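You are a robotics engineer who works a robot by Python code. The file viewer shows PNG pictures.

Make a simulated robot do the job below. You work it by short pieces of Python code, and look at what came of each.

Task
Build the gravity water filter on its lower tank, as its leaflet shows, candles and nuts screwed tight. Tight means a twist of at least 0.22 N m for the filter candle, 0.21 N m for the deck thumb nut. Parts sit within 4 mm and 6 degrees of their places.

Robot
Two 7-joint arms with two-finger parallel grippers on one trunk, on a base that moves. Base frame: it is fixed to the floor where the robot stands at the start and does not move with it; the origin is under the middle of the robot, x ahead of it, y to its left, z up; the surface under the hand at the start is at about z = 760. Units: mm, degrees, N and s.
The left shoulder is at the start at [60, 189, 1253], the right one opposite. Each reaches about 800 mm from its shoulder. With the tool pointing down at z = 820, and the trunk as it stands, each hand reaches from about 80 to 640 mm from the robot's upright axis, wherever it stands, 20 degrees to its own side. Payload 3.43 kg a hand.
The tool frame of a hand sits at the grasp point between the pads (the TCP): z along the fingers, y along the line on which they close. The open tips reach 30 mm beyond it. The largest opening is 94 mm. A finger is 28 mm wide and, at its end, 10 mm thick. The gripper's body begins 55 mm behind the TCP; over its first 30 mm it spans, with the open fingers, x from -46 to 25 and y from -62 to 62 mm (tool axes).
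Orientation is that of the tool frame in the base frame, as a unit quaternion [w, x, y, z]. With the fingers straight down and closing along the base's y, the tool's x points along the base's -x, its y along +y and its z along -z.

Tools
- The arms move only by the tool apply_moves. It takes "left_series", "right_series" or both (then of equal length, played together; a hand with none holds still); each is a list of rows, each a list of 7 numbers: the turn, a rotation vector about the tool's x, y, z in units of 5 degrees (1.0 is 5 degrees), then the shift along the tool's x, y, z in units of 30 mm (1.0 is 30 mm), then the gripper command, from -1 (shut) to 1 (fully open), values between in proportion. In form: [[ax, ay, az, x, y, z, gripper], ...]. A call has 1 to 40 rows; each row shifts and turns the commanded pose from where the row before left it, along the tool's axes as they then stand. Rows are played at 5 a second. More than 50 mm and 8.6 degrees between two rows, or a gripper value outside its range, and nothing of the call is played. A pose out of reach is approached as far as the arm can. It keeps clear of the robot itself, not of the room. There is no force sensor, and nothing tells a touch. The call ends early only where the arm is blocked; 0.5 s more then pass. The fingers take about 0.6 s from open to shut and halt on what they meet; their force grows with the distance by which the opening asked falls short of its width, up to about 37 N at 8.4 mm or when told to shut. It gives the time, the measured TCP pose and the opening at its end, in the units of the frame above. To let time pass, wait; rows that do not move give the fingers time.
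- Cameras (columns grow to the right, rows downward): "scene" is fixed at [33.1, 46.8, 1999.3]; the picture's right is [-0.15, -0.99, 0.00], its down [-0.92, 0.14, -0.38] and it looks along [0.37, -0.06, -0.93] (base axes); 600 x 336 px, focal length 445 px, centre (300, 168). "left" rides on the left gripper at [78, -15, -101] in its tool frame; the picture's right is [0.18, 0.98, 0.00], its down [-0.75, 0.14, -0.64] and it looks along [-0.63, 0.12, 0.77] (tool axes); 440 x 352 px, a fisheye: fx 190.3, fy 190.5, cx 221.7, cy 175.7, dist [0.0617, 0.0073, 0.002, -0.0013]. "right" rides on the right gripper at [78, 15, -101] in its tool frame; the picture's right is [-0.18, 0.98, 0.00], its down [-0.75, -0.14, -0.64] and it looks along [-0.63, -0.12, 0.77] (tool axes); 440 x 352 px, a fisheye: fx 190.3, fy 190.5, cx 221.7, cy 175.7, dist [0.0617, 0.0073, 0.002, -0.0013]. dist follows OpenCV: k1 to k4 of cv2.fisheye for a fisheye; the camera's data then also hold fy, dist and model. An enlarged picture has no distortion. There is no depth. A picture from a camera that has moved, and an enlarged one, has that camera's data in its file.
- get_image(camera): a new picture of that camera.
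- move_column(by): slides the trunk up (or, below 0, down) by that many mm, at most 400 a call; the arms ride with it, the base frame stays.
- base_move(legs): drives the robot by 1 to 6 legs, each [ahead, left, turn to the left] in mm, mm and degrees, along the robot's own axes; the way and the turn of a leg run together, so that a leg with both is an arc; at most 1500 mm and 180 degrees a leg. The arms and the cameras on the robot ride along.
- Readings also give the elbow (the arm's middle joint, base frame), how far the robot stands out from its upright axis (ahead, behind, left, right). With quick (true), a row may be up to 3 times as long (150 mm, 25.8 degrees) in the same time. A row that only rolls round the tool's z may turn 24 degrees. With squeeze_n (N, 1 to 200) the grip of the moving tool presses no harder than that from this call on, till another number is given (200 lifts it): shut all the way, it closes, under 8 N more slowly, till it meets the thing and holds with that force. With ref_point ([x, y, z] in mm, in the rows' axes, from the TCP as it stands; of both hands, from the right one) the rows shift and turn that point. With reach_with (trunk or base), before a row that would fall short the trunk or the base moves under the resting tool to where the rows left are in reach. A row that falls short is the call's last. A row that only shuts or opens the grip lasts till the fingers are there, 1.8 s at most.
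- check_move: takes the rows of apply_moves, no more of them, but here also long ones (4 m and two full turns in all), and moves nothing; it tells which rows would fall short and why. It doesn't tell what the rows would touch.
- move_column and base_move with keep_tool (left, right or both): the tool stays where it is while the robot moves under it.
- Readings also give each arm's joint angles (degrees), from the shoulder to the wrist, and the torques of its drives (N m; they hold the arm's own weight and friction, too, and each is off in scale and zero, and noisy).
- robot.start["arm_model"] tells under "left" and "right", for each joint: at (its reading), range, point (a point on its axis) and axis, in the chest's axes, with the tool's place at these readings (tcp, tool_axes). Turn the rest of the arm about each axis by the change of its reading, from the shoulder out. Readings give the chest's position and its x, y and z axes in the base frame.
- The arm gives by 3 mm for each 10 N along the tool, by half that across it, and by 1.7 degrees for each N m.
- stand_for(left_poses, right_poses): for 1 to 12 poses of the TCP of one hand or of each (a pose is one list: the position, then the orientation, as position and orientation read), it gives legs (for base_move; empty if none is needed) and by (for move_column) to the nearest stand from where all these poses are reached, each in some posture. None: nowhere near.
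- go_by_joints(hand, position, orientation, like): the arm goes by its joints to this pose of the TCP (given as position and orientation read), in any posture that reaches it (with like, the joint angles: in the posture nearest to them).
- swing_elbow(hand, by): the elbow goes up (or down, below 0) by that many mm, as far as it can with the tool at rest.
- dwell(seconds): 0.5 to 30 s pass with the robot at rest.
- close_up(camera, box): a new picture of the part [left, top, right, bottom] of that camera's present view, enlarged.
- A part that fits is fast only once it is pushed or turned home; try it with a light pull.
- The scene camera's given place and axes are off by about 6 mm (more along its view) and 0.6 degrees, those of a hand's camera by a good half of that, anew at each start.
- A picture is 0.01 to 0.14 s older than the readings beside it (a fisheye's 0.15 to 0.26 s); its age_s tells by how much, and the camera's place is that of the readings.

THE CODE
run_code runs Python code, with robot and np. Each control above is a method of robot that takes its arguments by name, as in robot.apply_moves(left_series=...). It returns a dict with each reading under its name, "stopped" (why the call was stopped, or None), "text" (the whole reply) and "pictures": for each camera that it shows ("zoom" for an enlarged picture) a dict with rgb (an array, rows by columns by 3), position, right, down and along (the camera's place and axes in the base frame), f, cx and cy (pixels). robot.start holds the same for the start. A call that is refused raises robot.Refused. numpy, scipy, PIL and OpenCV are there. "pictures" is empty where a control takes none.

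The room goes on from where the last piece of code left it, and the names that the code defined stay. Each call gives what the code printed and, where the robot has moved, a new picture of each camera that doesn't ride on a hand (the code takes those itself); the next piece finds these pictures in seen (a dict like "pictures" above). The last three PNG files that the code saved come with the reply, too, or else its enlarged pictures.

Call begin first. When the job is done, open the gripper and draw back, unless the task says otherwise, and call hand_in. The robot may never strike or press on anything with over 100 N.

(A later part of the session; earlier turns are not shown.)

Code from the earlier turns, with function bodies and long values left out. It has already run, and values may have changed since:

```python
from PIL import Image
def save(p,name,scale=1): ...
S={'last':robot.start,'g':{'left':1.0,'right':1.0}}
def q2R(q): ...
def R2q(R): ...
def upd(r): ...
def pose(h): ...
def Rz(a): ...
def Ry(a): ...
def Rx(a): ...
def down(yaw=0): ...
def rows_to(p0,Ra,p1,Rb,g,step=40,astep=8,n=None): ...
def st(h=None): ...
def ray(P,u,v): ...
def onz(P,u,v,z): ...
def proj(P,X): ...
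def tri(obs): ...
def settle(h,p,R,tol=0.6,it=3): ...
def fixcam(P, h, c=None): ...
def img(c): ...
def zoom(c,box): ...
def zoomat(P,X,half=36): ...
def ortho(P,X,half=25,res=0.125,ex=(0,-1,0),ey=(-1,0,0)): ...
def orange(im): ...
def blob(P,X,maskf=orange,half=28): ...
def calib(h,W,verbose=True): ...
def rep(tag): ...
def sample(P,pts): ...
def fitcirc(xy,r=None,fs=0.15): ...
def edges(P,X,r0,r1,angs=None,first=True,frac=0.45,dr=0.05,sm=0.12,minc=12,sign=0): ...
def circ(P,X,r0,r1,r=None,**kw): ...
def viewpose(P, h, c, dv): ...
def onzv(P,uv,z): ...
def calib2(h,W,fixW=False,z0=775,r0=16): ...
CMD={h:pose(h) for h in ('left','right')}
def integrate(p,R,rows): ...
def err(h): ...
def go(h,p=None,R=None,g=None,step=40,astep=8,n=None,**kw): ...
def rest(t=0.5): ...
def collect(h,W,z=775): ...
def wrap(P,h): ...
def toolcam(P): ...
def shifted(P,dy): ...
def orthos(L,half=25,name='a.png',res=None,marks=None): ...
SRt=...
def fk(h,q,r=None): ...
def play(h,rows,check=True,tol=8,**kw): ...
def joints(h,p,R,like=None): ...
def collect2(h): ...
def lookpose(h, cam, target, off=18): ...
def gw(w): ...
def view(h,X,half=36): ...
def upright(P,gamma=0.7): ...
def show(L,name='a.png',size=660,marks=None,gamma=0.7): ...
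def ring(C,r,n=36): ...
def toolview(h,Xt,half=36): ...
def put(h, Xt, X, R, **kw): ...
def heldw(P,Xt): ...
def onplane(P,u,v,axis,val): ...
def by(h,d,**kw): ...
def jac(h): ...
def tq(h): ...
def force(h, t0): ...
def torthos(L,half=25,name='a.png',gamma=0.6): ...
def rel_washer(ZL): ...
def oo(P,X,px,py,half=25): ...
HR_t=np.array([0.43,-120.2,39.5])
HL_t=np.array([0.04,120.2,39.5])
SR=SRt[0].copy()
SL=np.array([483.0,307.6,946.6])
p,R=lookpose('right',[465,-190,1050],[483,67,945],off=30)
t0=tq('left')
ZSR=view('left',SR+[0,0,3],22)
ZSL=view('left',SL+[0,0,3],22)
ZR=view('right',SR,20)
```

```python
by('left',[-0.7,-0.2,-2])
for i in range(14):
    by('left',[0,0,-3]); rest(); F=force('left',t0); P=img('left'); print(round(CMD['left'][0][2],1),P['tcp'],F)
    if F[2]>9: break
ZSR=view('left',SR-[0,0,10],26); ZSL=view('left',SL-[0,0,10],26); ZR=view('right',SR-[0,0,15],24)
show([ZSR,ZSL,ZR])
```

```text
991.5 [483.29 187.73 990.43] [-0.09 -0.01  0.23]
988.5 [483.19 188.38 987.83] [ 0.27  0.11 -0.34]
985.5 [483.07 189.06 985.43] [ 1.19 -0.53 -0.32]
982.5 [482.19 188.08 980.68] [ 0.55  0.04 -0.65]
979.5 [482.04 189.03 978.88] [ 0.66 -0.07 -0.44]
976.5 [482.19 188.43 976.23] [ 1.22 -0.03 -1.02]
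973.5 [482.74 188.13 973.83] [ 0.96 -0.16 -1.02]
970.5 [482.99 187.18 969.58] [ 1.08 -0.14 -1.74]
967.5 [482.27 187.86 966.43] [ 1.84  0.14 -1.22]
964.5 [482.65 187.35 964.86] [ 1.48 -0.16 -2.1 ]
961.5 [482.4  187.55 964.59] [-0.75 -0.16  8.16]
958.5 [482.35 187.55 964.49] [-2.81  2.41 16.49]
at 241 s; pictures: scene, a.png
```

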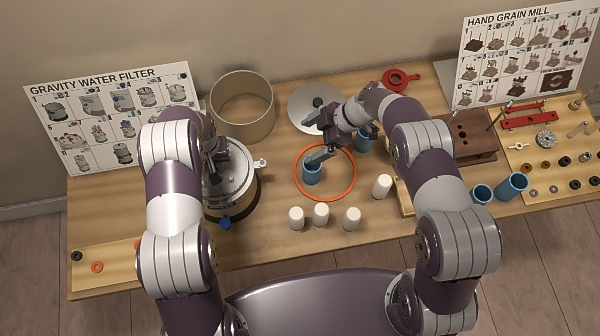

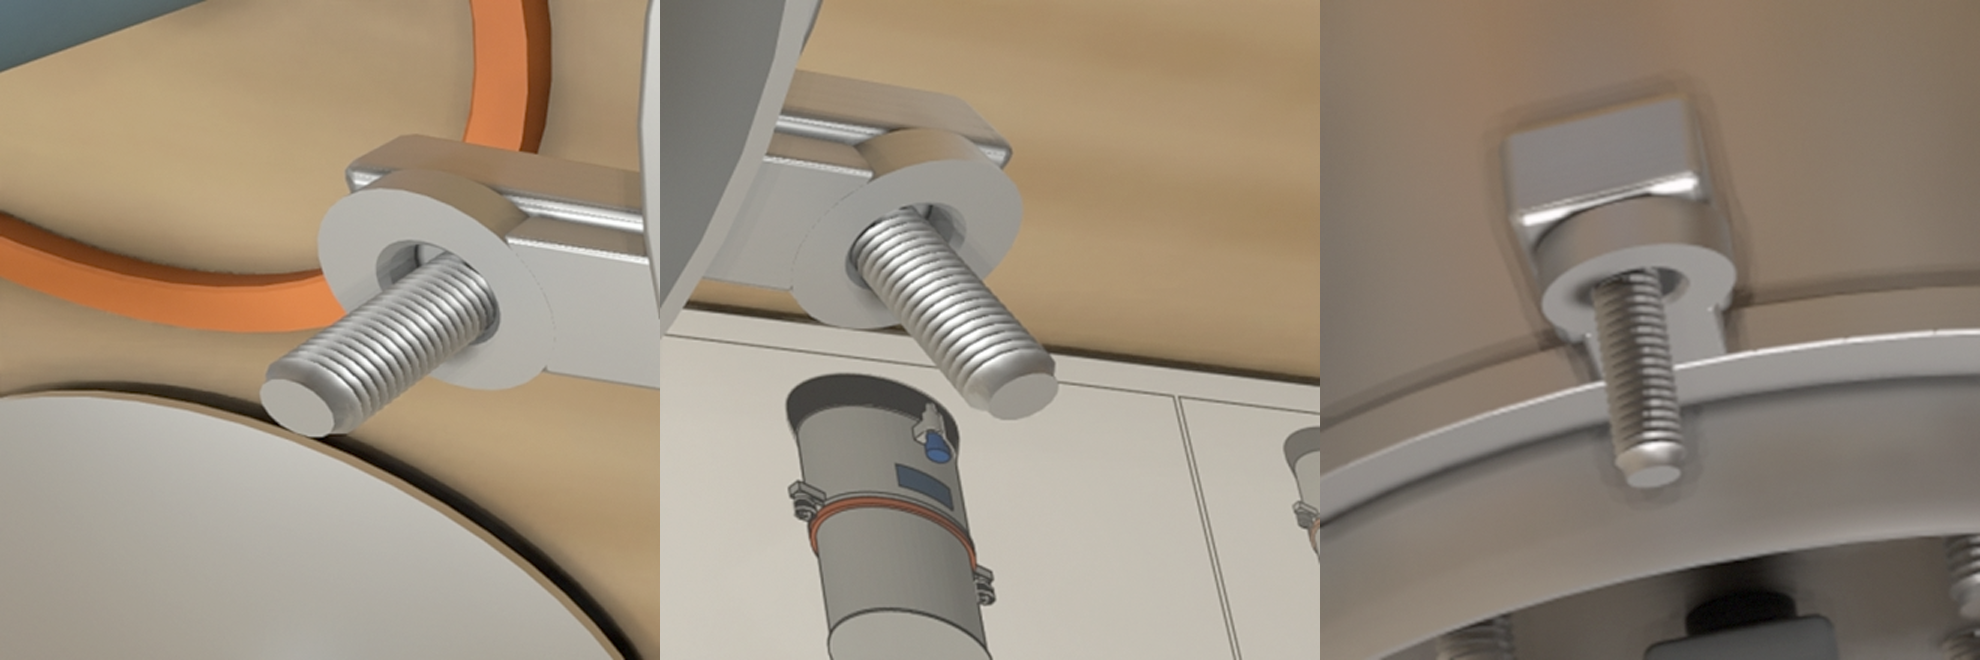

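```python
by('left',[0,0,5]); go('left',g=gw(45)); rest(); by('left',[0,0,65],step=20); rest()
TC=np.array([482.9,187.5,0.])
DS=[np.array([482.9+sx*36.8,187.5+sy*36.8,941.]) for sx,sy in ((-1,1),(-1,-1),(1,-1),(1,1))]
DV=[]
for p,yaw in [([500,187,1040],0),([490,187,1040],-70),([490,187,1040],70)]:
    go('left',p,down(yaw),g=1); rest(); P=img('left'); DV.append(dict(P=P,all=zoomat(P,[483,187,930],110),s=[zoomat(P,X,24) for X in DS+[SL,SR]]))
show([v['all'] for v in DV],'a.png')
def grid(rows_,name,half=12.5,size=300):
    out=[]
    for L in rows_:
        orthos(L,half=half,name='_t.png'); out.append(np.array(Image.open('_t.png')))
    import os; os.remove('_t.png')
    im=Image.fromarray(np.vstack(out)); im.resize((im.width*size//500,im.height*size//500),Image.LANCZOS).save(name)
grid([[(v['s'][i],X) for i,X in enumerate(DS+[SL,SR])] for v in DV],'b.png',size=250)
```

```text
at 253 s; pictures: scene, a.png, b.png
```

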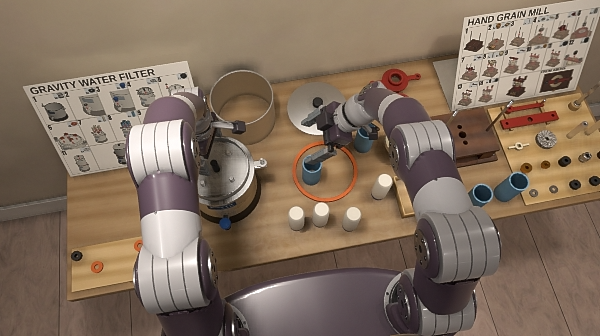

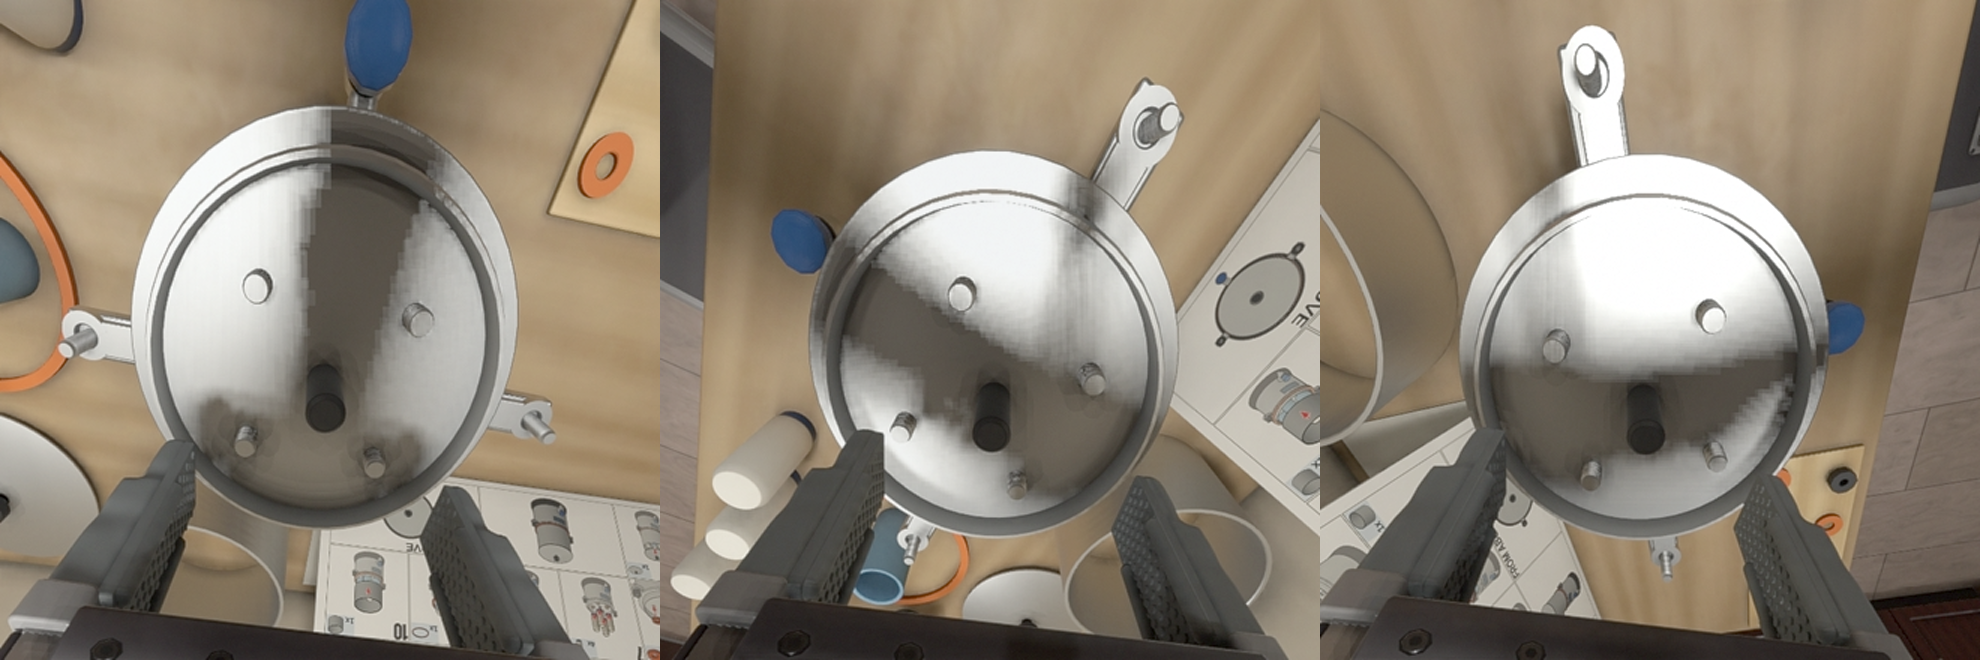

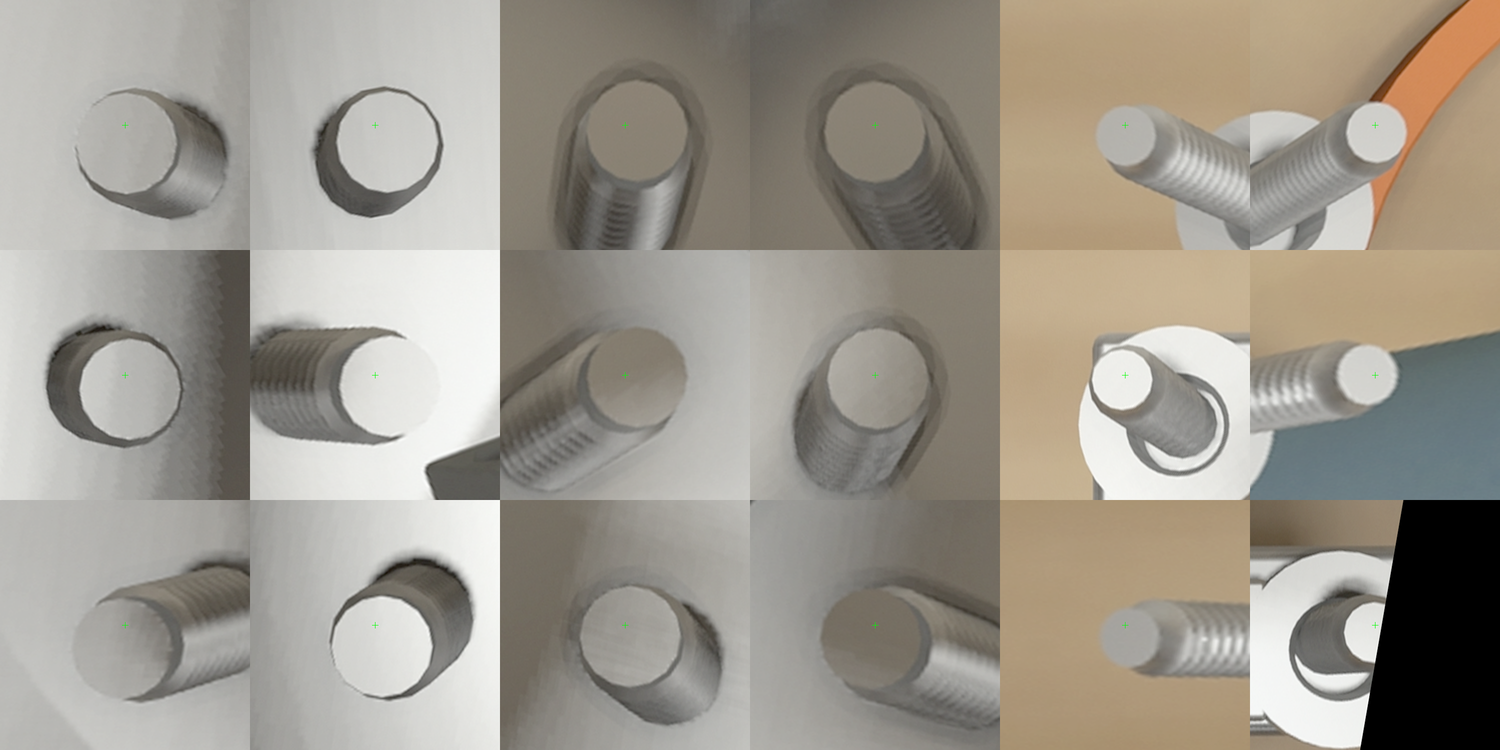

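```python
go('left',[400,300,1040],down(0)); go('left',[300,370,940],down(0))
N2=np.array([285.5,368.6,785]); NV=[]
for p,yaw in [([280,370,860],0),([286,365,860],70),([286,375,860],-70)]:
    go('left',p,down(yaw),g=gw(60)); rest(); NV.append(view('left',N2,28))
orthos([(Z,N2) for Z in NV],half=25,name='a.png')
```

```text
at 266 s; pictures: scene, a.png
```

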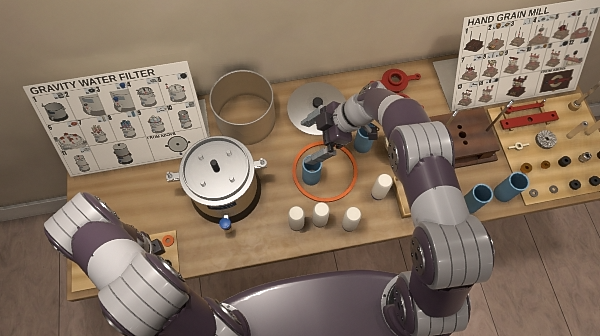

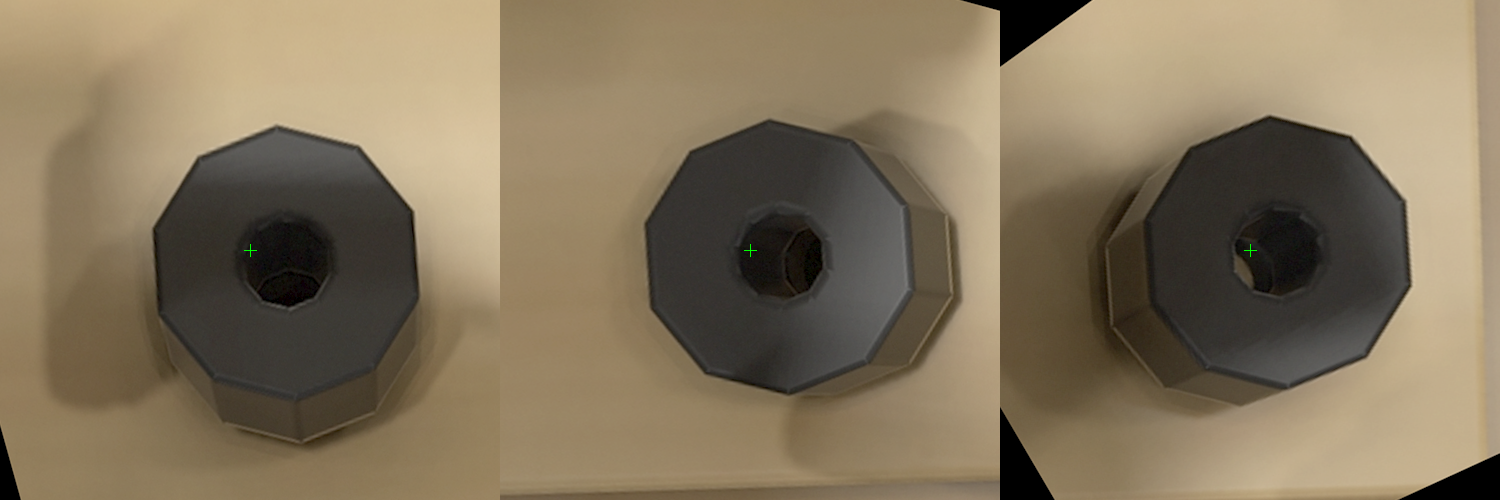

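```python
N2=np.array([284.9,365.6,785])
go('left',[284.9,365.6,830],down(4.4),g=gw(42)); rest(); Za=view('left',N2,30); print(Za['tcp'])
go('left',[284.9,365.6,805],step=10); rest(); Zb=view('left',N2,30); print(Zb['tcp'])
torthos([(toolcam(Za),[0,0,Za['tcp'][2]-785]),(toolcam(Zb),[0,0,Zb['tcp'][2]-785])],half=25)
```

```text
[283.31 367.03 830.27]
[284.61 366.68 804.82]
at 270 s; pictures: scene, a.png
```

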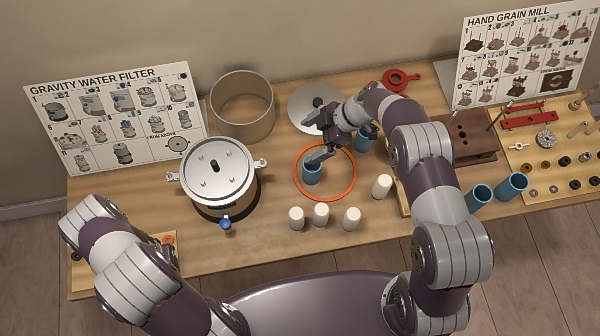

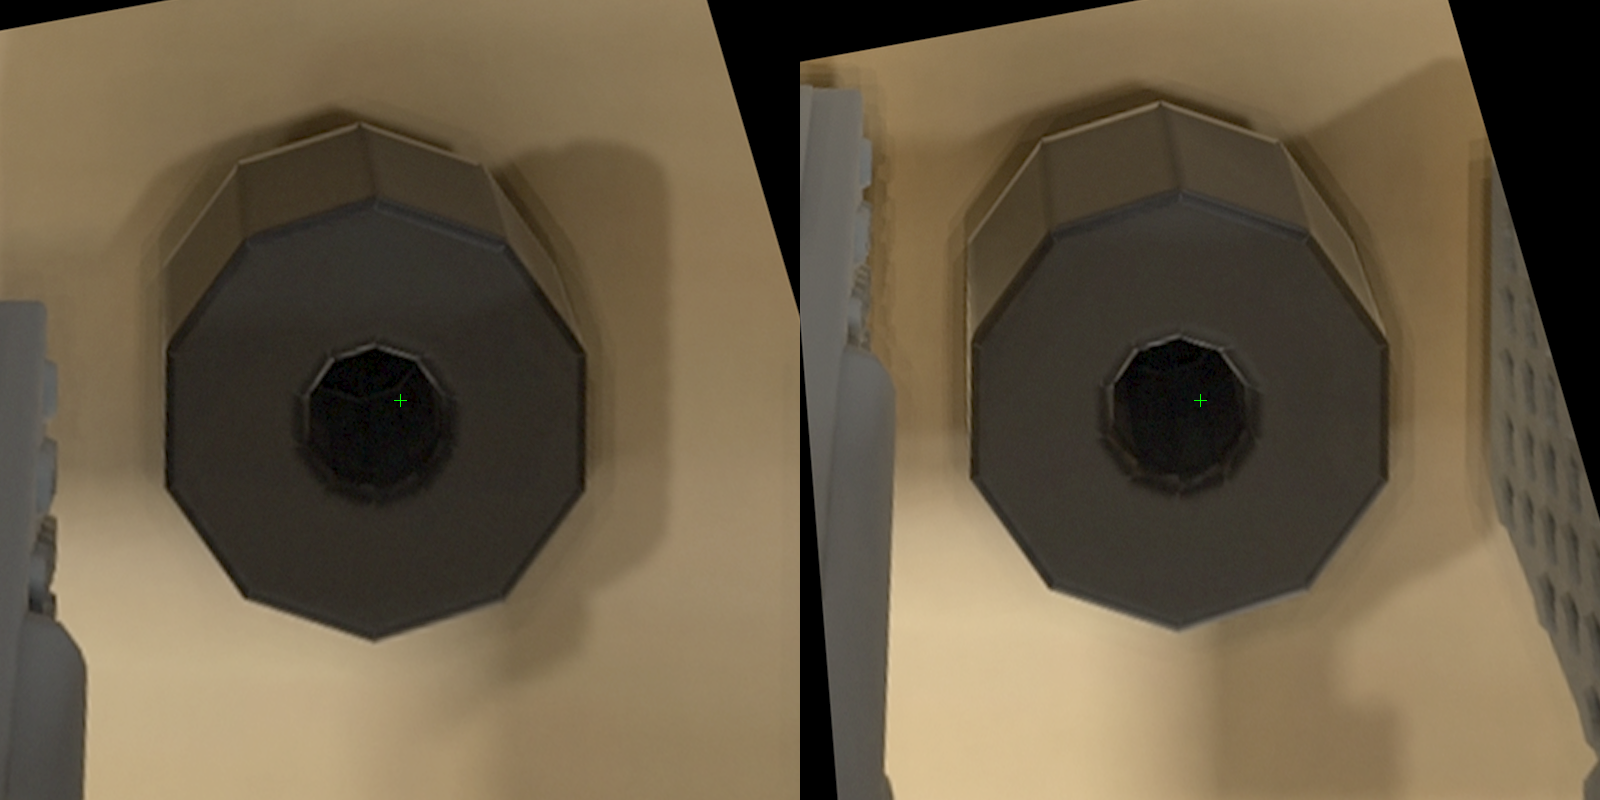

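```python
by('left',[0.7,-1.2,0]); go('left',g=-1,squeeze_n=30); rest(); st('left')
by('left',[0,0,40],step=15); rest(); st('left')
HT=toolcam(toolview('left',[0,0,22],30)); torthos([(HT,[0,0,19.8])],half=20)
p,R=lookpose('right',[465,-270,1060],[483,67,940],off=32); go('right',p,R); rest(); st('right')
```

```text
left t 271.6 p [285.5 363.9 803.5] yaw 4.1 z [-0.004, -0.0, -1.0] w 26.8 j [38.1, 42.0, 60.5, 78.0, 10.4, -0.3, -44.3] tq [0.07, -13.58, -4.26, -1.19, 0.01, 0.02, -0.07] stop None
left t 273.2 p [284.8 365.6 843.1] yaw 4.1 z [-0.004, -0.0, -1.0] w 26.8 j [38.2, 36.8, 54.6, 89.2, 10.3, -0.3, -44.2] tq [-0.04, -13.07, -4.63, -1.19, 0.0, 0.01, -0.05] stop None
right t 275.3 p [ 486.1 -145.3 1029.1] yaw 86.7 z [0.029, 0.623, -0.782] w 93.5 j [11.4, 28.0, 55.3, 59.8, 48.6, 55.3, -133.3] tq [0.07, -12.79, -9.59, -4.72, 0.38, 0.55, -0.09] stop None
at 275 s; pictures: scene, a.png
```

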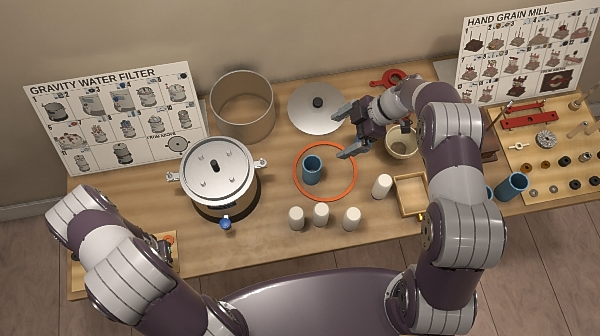

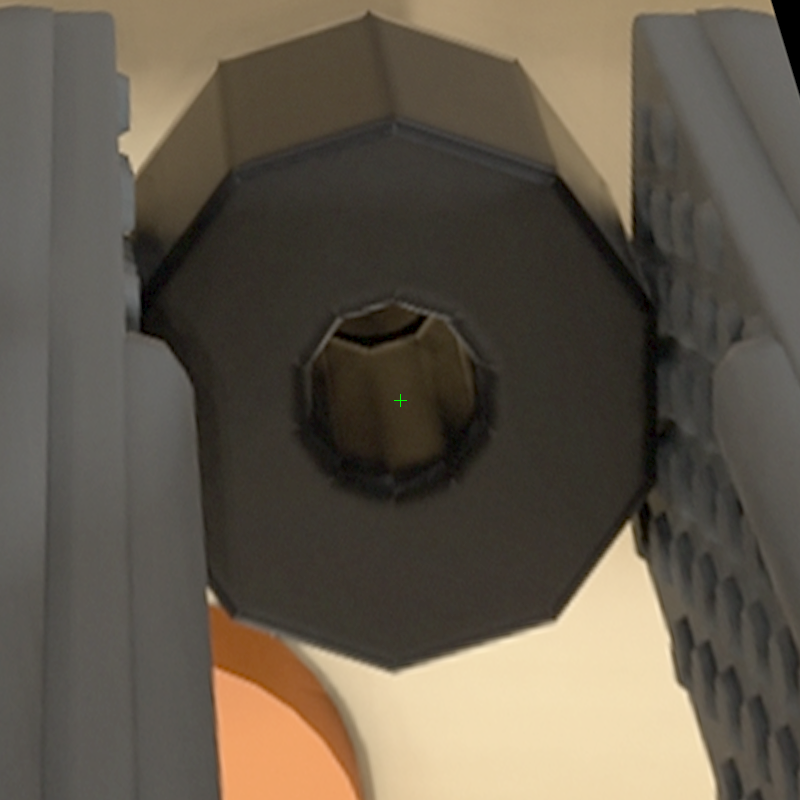

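```python
HN=np.array([0.0,-0.25,36.8])
SR=np.array([483.0,67.5,946.6]); SL=np.array([482.4,307.6,946.6])
go('left',[290,360,1020],down(0),step=30); st('left')
go('left',[483,67.5,1020],step=30); st('left')
put('left',HN,SR+[0,0,5],down(0),step=10); rest(); st('left')
ZL=view('left',SR-[0,0,5],26); ZR=view('right',SR,14)
print(heldw(ZL,HN))
show([ZL,ZR],size=880,marks=[ring(SR,3,12),ring(SR-[0,0,21.5],4,12),ring(heldw(ZL,HN),9)])
```

```text
left t 277.1 p [ 287.1  360.1 1019.1] yaw -0.1 z [0.0, 0.0, -1.0] w 26.8 j [37.1, 10.4, 50.5, 105.1, 0.3, 13.9, -37.4] tq [-0.09, -10.4, -5.34, -2.6, -0.04, -0.09, -0.01] stop None
left t 280.7 p [ 484.    67.8 1017.6] yaw -0.1 z [0.0, 0.0, -1.0] w 26.8 j [-16.0, 35.8, 34.8, 74.3, -0.1, 35.0, 16.0] tq [-0.01, -16.82, -6.74, -3.91, -0.03, -0.02, 0.0] stop None
left t 282.6 p [483.3  68.  988. ] yaw -0.1 z [0.0, 0.002, -1.0] w 26.8 j [-16.1, 39.9, 35.6, 72.2, -0.1, 32.1, 16.1] tq [-0.02, -17.51, -6.7, -3.64, 0.01, 0.01, -0.05] stop None
[482.91  67.2  950.66]
at 283 s; pictures: scene, a.png
```

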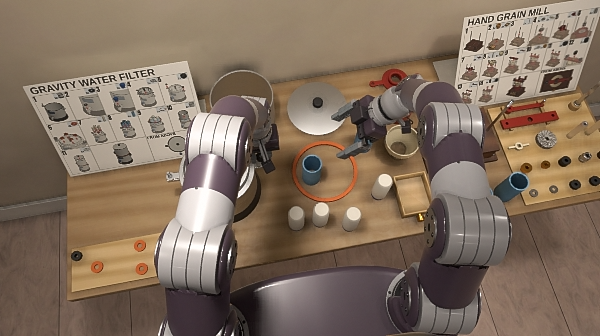

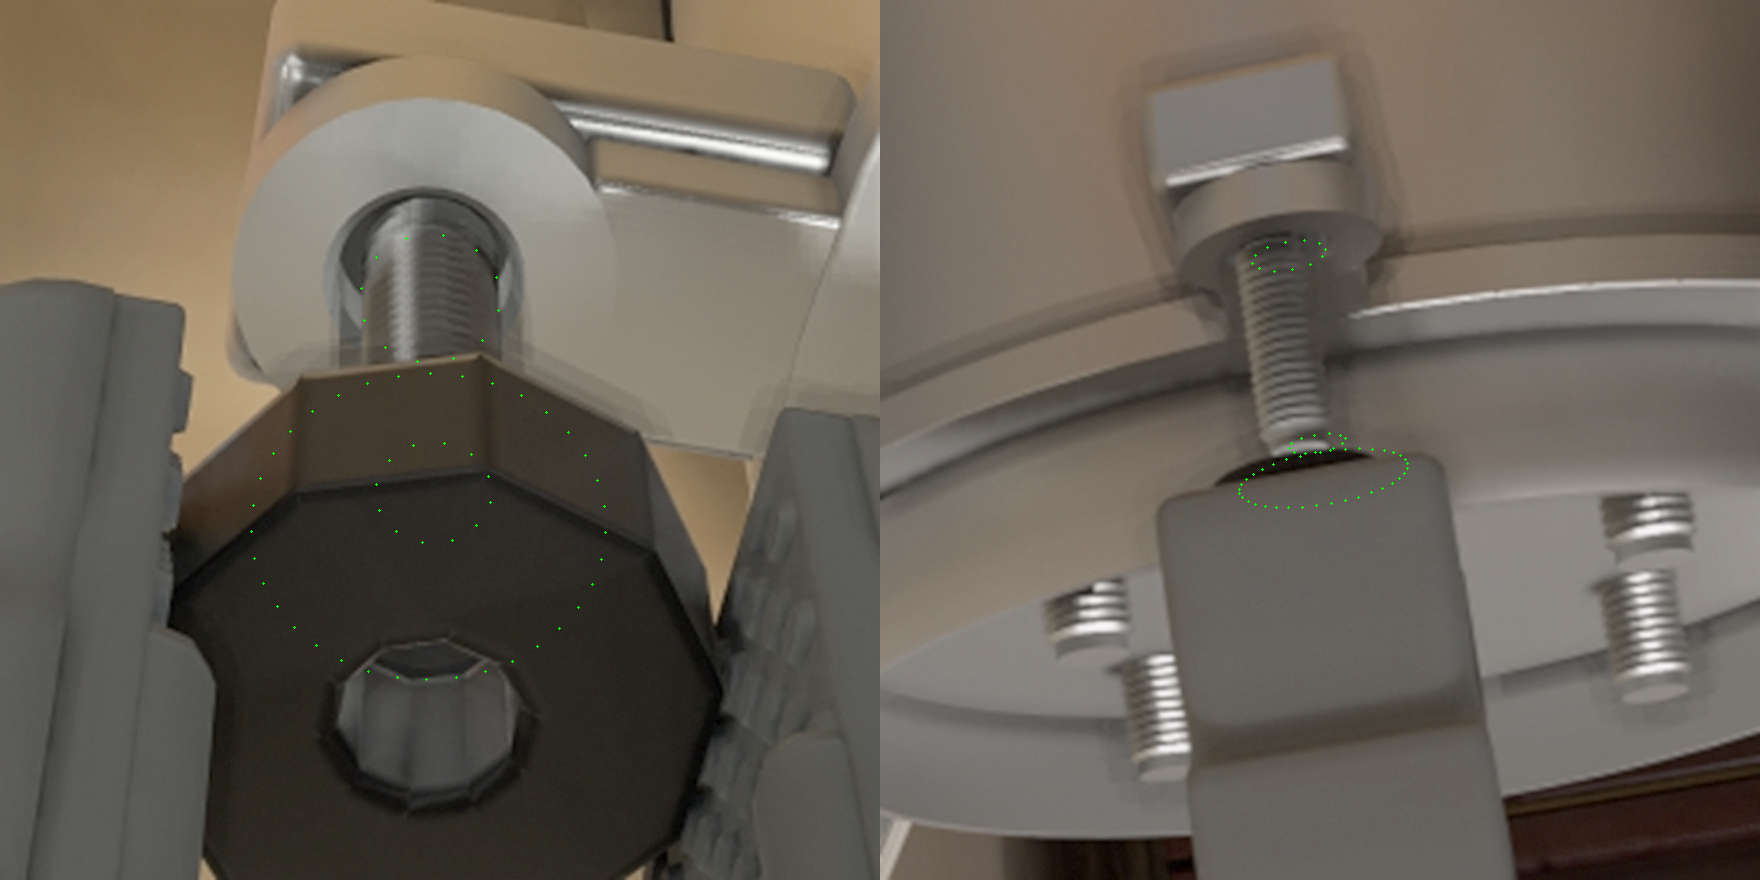

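```python
by('left',[0,0.2,-2]); rest(); t0=tq('left')
for i in range(12):
    by('left',[0,0,-1.5]); rest(); F=force('left',t0); P=img('left'); print(round(CMD['left'][0][2]-36.8,1),heldw(P,HN),F)
    if F[2]>7: break
ZL=view('left',SR-[0,0,5],26); ZR=view('right',SR-[0,0,5],14)
show([ZL,ZR],size=700)
```

```text
948.1 [483.46  67.97 947.25] [-0.94 -0.27  2.68]
946.6 [482.51  67.22 944.35] [ 0.8  -0.73 -1.54]
945.1 [481.96  68.17 943.75] [-0.43 -1.49  0.52]
943.6 [483.66  68.02 942.8 ] [-0.45 -1.83 -0.04]
942.1 [481.61  67.87 941.1 ] [-0.34 -1.91 -0.09]
940.6 [482.61  67.42 939.9 ] [-0.41 -1.75  0.27]
939.1 [482.26  67.72 938.7 ] [-0.34 -1.75 -0.04]
937.6 [482.56  67.52 936.25] [-0.36 -1.88 -0.05]
936.1 [482.96  68.12 935.  ] [-0.29 -1.88 -0.19]
934.6 [483.41  67.82 934.05] [-0.25 -1.93 -0.21]
933.1 [482.66  67.17 932.55] [-0.2  -2.45 -0.73]
931.6 [483.01  67.15 930.14] [-1.23 -5.31  0.32]
at 296 s; pictures: scene, a.png
```

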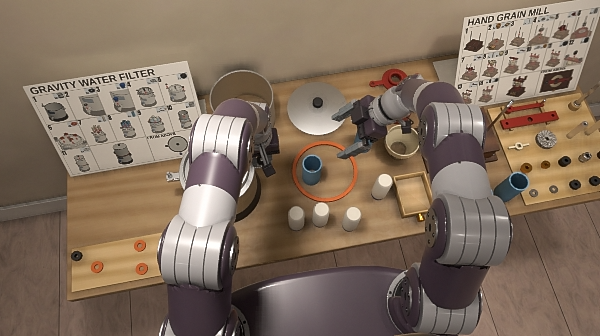

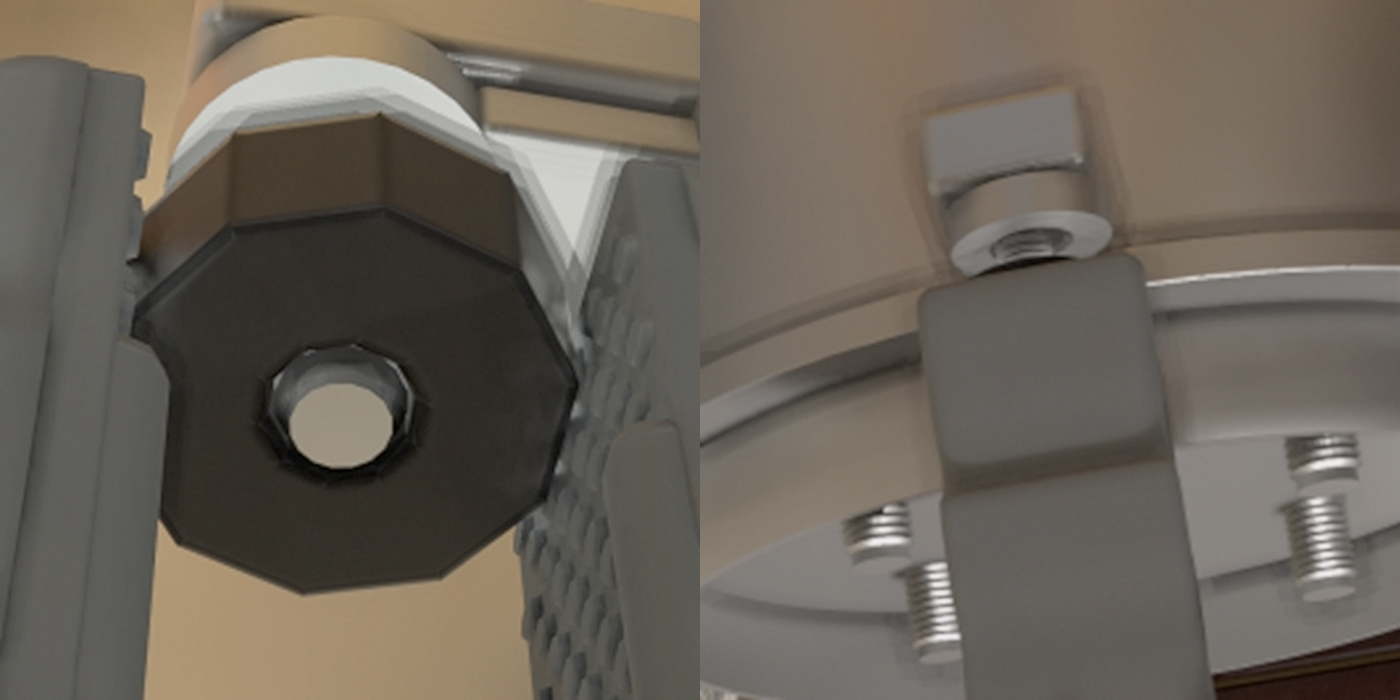

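```python
by('left',[0,-0.4,0])
for i in range(6):
    by('left',[0,0,-1]); rest(); F=force('left',t0); P=img('left'); print(round(CMD['left'][0][2]-36.8,1),heldw(P,HN),F,tq('left'))
    if F[2]>5: break
ZL=view('left',SR-[0,0,5],26); ZR=view('right',SR-[0,0,5],14)
show([ZL,ZR],size=700); print(S['last']['text'])
```

```text
930.6 [483.01  67.27 930.15] [-0.55 -1.73  1.95] [  0.74 -16.27  -6.13  -3.32  -0.15  -0.11  -0.03]
929.6 [482.96  67.27 930.15] [-1.46 -1.45  5.09] [  0.73 -15.09  -5.65  -3.14  -0.15  -0.24  -0.03]
t: 297.8
left_position: [482.9, 67.7, 967.2]
left_orientation: [0.0, 0.001, 1.0, 0.0]
left_gripper_width: 26.8
left_joint angles: [-16.0, 43.0, 36.0, 70.5, 0.0, 30.4, 15.9]
left_joint torques: [0.73, -15.09, -5.65, -3.14, -0.15, -0.24, -0.03]
left_elbow: [317.3, 113.2, 1388.3]
right_position: [485.6, -147.9, 1029.9]
right_orientation: [0.239, -0.648, 0.686, 0.229]
right_gripper_width: 93.5
right_joint angles: [11.4, 28.4, 59.5, 55.0, 48.5, 55.4, -133.2]
right_joint torques: [-0.13, -13.04, -9.59, -4.5, 0.38, 0.56, -0.07]
right_elbow: [290.5, -236.2, 1386.1]
trunk travel left (down, up): [-848.0, 142.0]
robot x, y, heading: [-2.9, 3.5, 0.1]
stands out: [549.0, 230.0, 269.0, 336.0]
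chest position: [2.2, -0.4, 1275.8]
chest axes: [[1.0, 0.0, -0.0015], [0.0, 1.0, 0.0008], [0.0015, -0.0008, 1.0]]
at 298 s; pictures: scene, a.png
```

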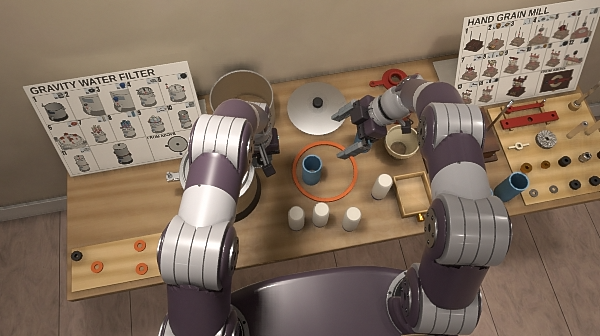

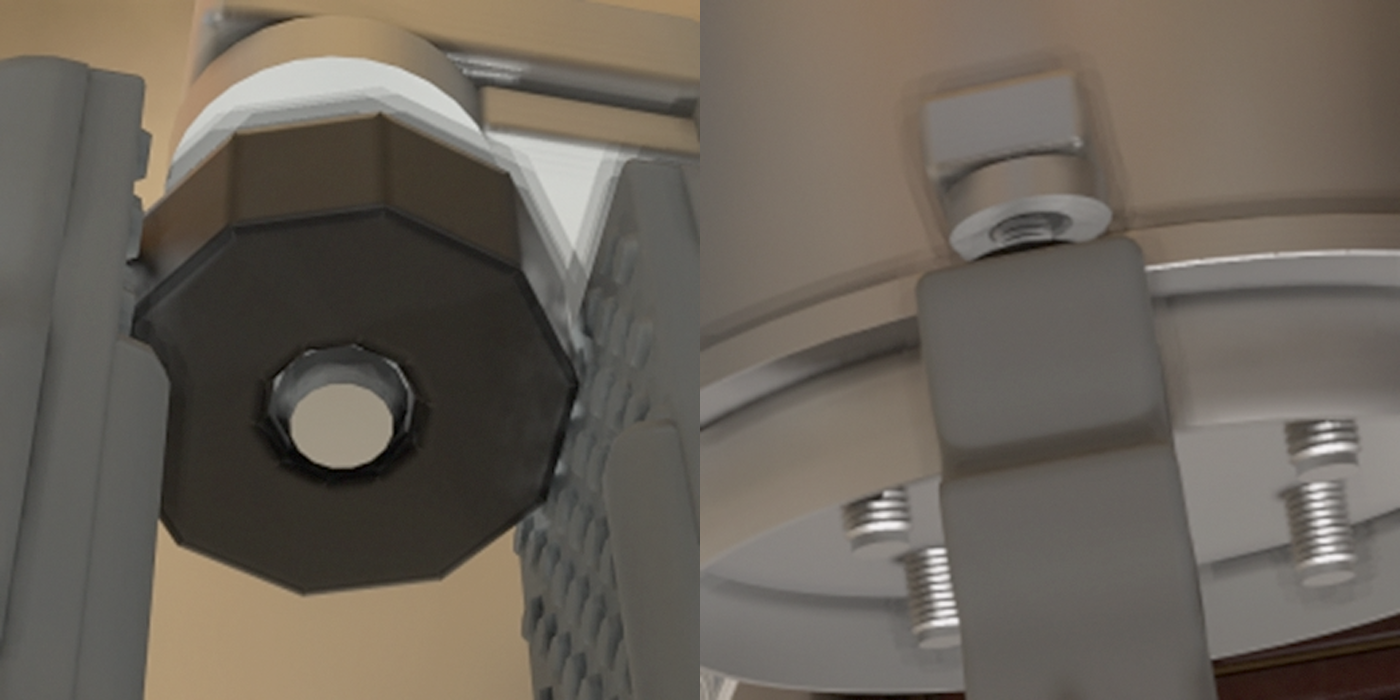

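```python
def yawof(R): return np.degrees(np.arctan2(-R[1,0],-R[0,0]))
def turn(h,dyaw,dz=0,Xt=(0,0,0),astep=8,g=None,**kw):
    p,R=CMD[h]; Xt=np.array(Xt,float); C=p+R@Xt; n=max(1,int(np.ceil(abs(dyaw)/astep))); rows=[]
    g=S['g'][h] if g is None else g
    for i in range(1,n+1):
        R2=Rz(dyaw*i/n)@CMD[h][1]; p2=C+[0,0,dz*i/n]-R2@Xt
        rows+=rows_to(p,R,p2,R2,g,n=1); p,R=p2,R2
    return play(h,rows,**kw)
def rep(h,Xt,t0):
    P=img(h); r=S['last']; e=err(h)
    print('j7 %.1f'%r[h+'_joint angles'][6],'cmdz %.1f'%(CMD[h][0]+CMD[h][1]@Xt)[2],heldw(P,Xt),'F',force(h,t0),'tq7 %.2f'%tq(h)[6],'yawerr %.2f'%e[5],'w',r[h+'_gripper_width'])
    return P
go('left',g=-1,squeeze_n=200)
for i in range(6):
    turn('left',-30,-0.1,HN); rest(); rep('left',HN,t0)
    if abs(tq('left')[6]+0.04)>0.25: break
show([view('left',SR-[0,0,5],26),view('right',SR-[0,0,10],14)],size=700)
```

```text
j7 -14.0 cmdz 929.5 [482.92  68.09 930.15] F [-2.26 -1.05  7.99] tq7 -0.09 yawerr 0.09 w 26.7
j7 -44.1 cmdz 929.4 [482.78  67.49 929.9 ] F [-1.43 -1.44  5.1 ] tq7 -0.08 yawerr 0.10 w 26.7
j7 -73.8 cmdz 929.3 [483.16  68.38 930.49] F [-0.91  1.11  5.17] tq7 -0.09 yawerr 0.24 w 26.7
j7 -104.2 cmdz 929.2 [483.78  67.15 929.4 ] F [ 0.68 -1.64  4.38] tq7 -0.09 yawerr 0.00 w 26.7
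j7 -134.2 cmdz 929.1 [484.25  67.5  930.23] F [ 2.34 -1.95  4.44] tq7 -0.08 yawerr -0.09 w 26.7
j7 -164.2 cmdz 929.0 [483.79  67.   929.71] F [ 2.69 -1.83  3.85] tq7 -0.08 yawerr 0.11 w 26.7
at 308 s; pictures: scene, a.png
```

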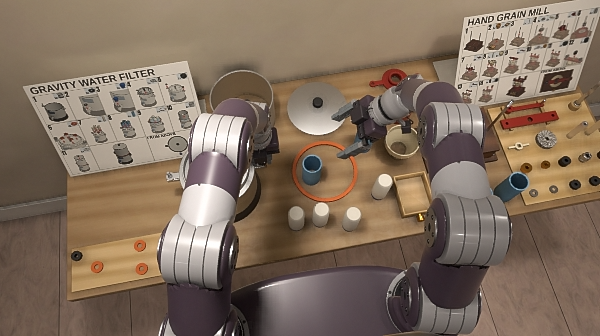

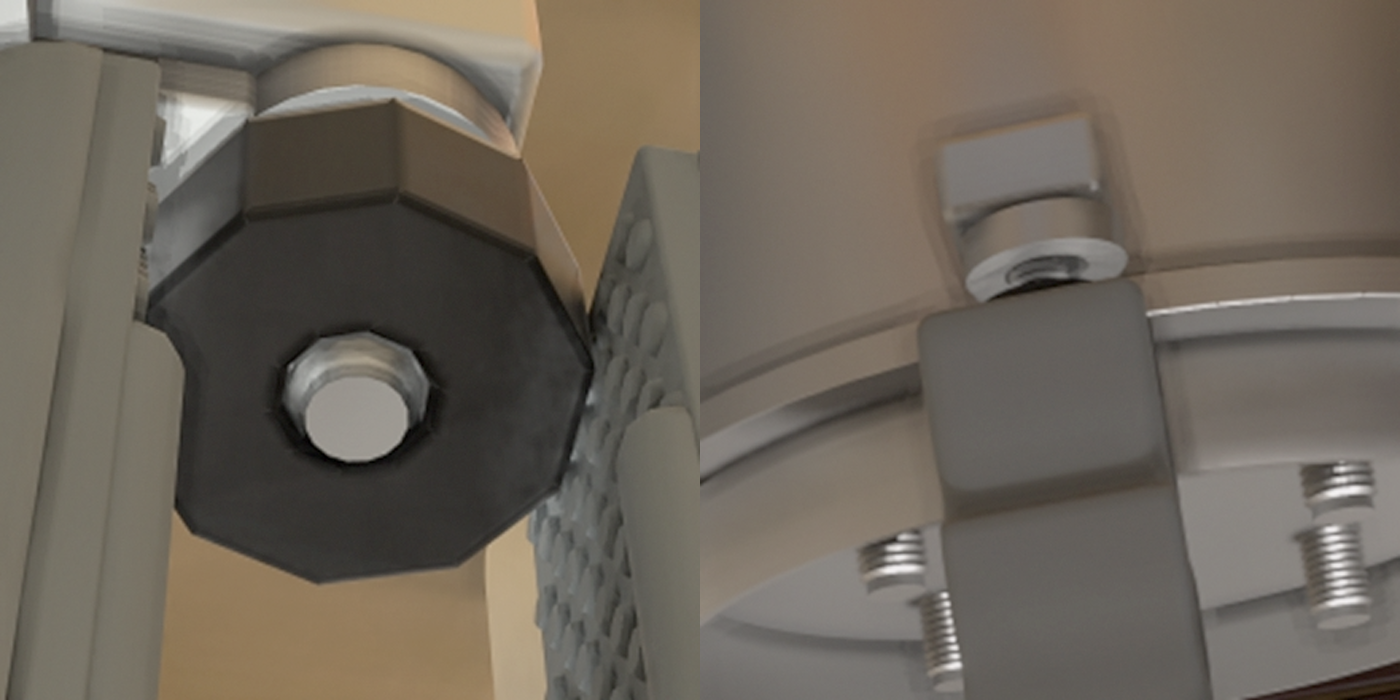

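```python
def regrip(h,back,wopen,Xt,zc=None):
    if zc is not None: by(h,[0,0,zc-(CMD[h][0]+CMD[h][1]@Xt)[2]])
    go(h,g=gw(wopen)); turn(h,back,0,(0,0,0),astep=20,check=False); rest(); t=tq(h)
    go(h,g=-1); rest(); return t
def stroke(h,total,step,Xt,t0,pitch=1.25,lim=0.13,base=-0.05,every=3):
    done=0;i=0
    while done<total-1e-6:
        s_=min(step,total-done); turn(h,-s_,-pitch*s_/360,Xt,check=False); done+=s_; i+=1
        q=tq(h)[6]-base
        if abs(q)>lim or i%every==0 or done>=total-1e-6: rest(); rep(h,Xt,t0)
        if abs(tq(h)[6]-base)>lim: return done
    return None
t1=regrip('left',324,34,HN,zc=929.7); print(t1); rep('left',HN,t0)
by('left',[0,0,-0.6])
print(stroke('left',324,18,HN,t0))
show([view('left',SR-[0,0,5],26),view('right',SR-[0,0,10],14)],size=700)
```

```text
[ -0.04 -17.35  -6.65  -3.65   0.01  -0.02  -0.09]
j7 159.5 cmdz 929.7 [482.16  68.07 929.44] F [-0.11 -1.22 -1.19] tq7 -0.04 yawerr 0.11 w 26.0
j7 105.7 cmdz 928.9 [483.05  67.94 928.43] F [-0.13 -1.72  2.16] tq7 -0.11 yawerr 0.08 w 26.0
j7 52.6 cmdz 928.7 [484.33  67.79 928.62] F [ 4.18  0.31 -1.96] tq7 -0.12 yawerr -0.11 w 25.9
j7 -1.5 cmdz 928.5 [483.44  67.68 928.61] F [ 3.52 -1.94 -1.04] tq7 -0.10 yawerr 0.05 w 25.9
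j7 -56.2 cmdz 928.4 [484.22  65.79 928.59] F [ 2.45 -4.87 -1.02] tq7 -0.09 yawerr -0.02 w 25.9
j7 -110.4 cmdz 928.2 [483.25  66.88 927.7 ] F [ 2.58 -4.42 -1.15] tq7 -0.04 yawerr 0.00 w 25.9
j7 -164.5 cmdz 928.0 [482.22  66.82 928.04] F [ 0.18 -2.23 -5.64] tq7 -0.03 yawerr 0.11 w 25.9
None
at 335 s; pictures: scene, a.png
```

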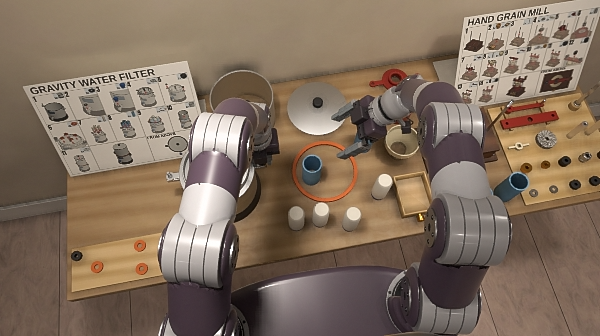

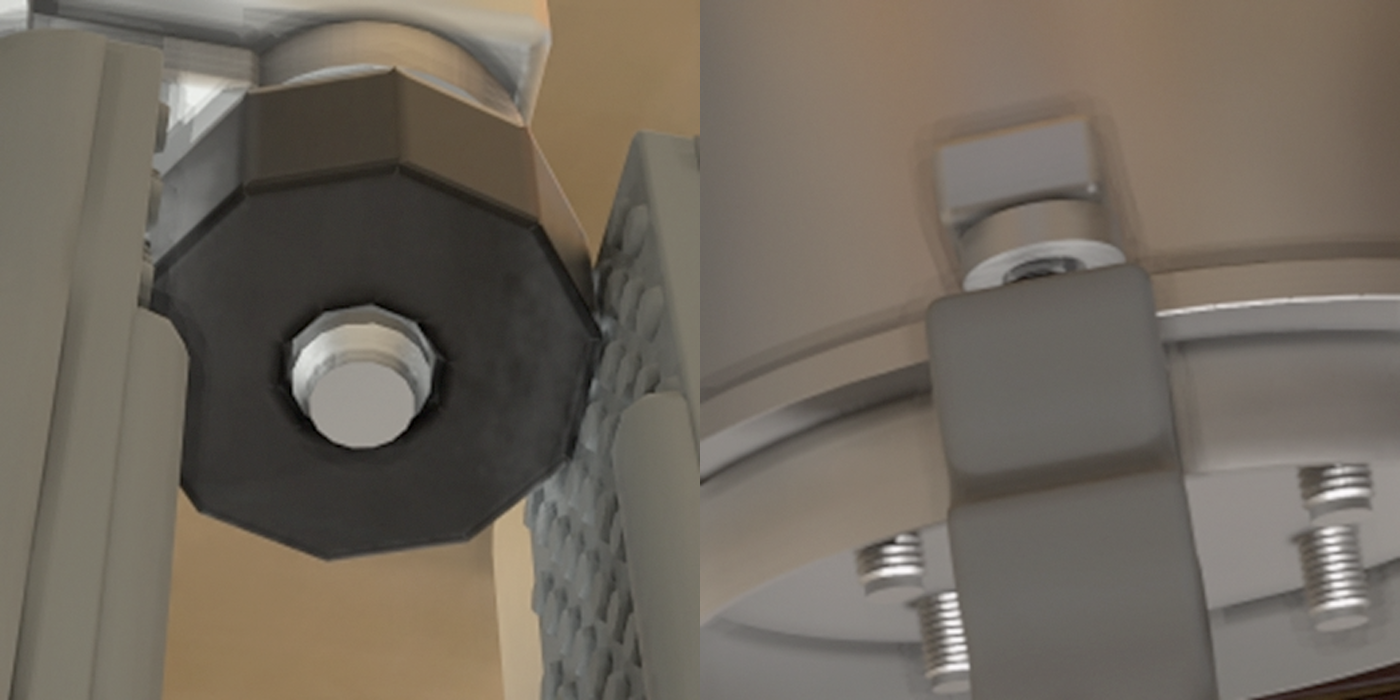

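```python
for kk in range(4):
    t1=regrip('left',324,34,HN); by('left',[0,0,-0.3])
    r_=stroke('left',324,12,HN,t0,pitch=1.4,every=9); print('stroke',kk,r_)
    if r_ is not None: break
show([view('left',SR-[0,0,5],26),view('right',SR-[0,0,10],14)],size=700)
```

```text
j7 52.0 cmdz 927.3 [484.68  67.61 927.92] F [ 5.    0.64 -1.87] tq7 -0.12 yawerr -0.11 w 26.2
j7 -56.8 cmdz 926.8 [483.88  66.46 927.32] F [ 3.25 -2.2  -1.79] tq7 -0.07 yawerr -0.02 w 26.2
j7 -163.7 cmdz 926.4 [482.49  67.75 927.16] F [ 0.29 -2.47 -5.11] tq7 0.00 yawerr 0.11 w 26.1
stroke 0 None
j7 52.5 cmdz 925.7 [484.63  67.56 927.36] F [ 6.49 -0.23 -7.09] tq7 -0.01 yawerr 0.22 w 26.5
j7 -56.4 cmdz 925.3 [484.19  66.11 927.  ] F [ 4.43 -2.54 -6.59] tq7 -0.12 yawerr 0.14 w 26.5
j7 -163.2 cmdz 924.9 [482.29  67.14 927.34] F [ 0.23  0.25 -7.21] tq7 -0.16 yawerr 0.34 w 26.5
stroke 1 None
j7 53.0 cmdz 924.1 [485.92  68.84 928.22] F [ 5.77  0.67 -0.51] tq7 -0.12 yawerr 0.36 w 26.2
j7 -56.1 cmdz 923.7 [483.9   66.09 927.92] F [ 3.36 -4.3  -1.6 ] tq7 -0.14 yawerr 0.14 w 26.4
j7 -163.7 cmdz 923.3 [481.74  67.04 927.99] F [-0.08 -1.79 -1.05] tq7 -0.12 yawerr 0.34 w 26.3
stroke 2 None
j7 148.0 cmdz 922.9 [482.81  68.26 928.08] F [-0.81 -1.69  2.31] tq7 -0.16 yawerr 0.20 w 26.8
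j7 135.8 cmdz 922.9 [482.98  67.95 928.12] F [ 2.11 -1.76  2.11] tq7 -0.10 yawerr -0.00 w 26.8
j7 123.9 cmdz 922.9 [482.63  68.66 927.87] F [ 3.3   0.49 -0.46] tq7 -0.20 yawerr 0.14 w 26.8
stroke 3 36
at 431 s; pictures: scene, a.png
```

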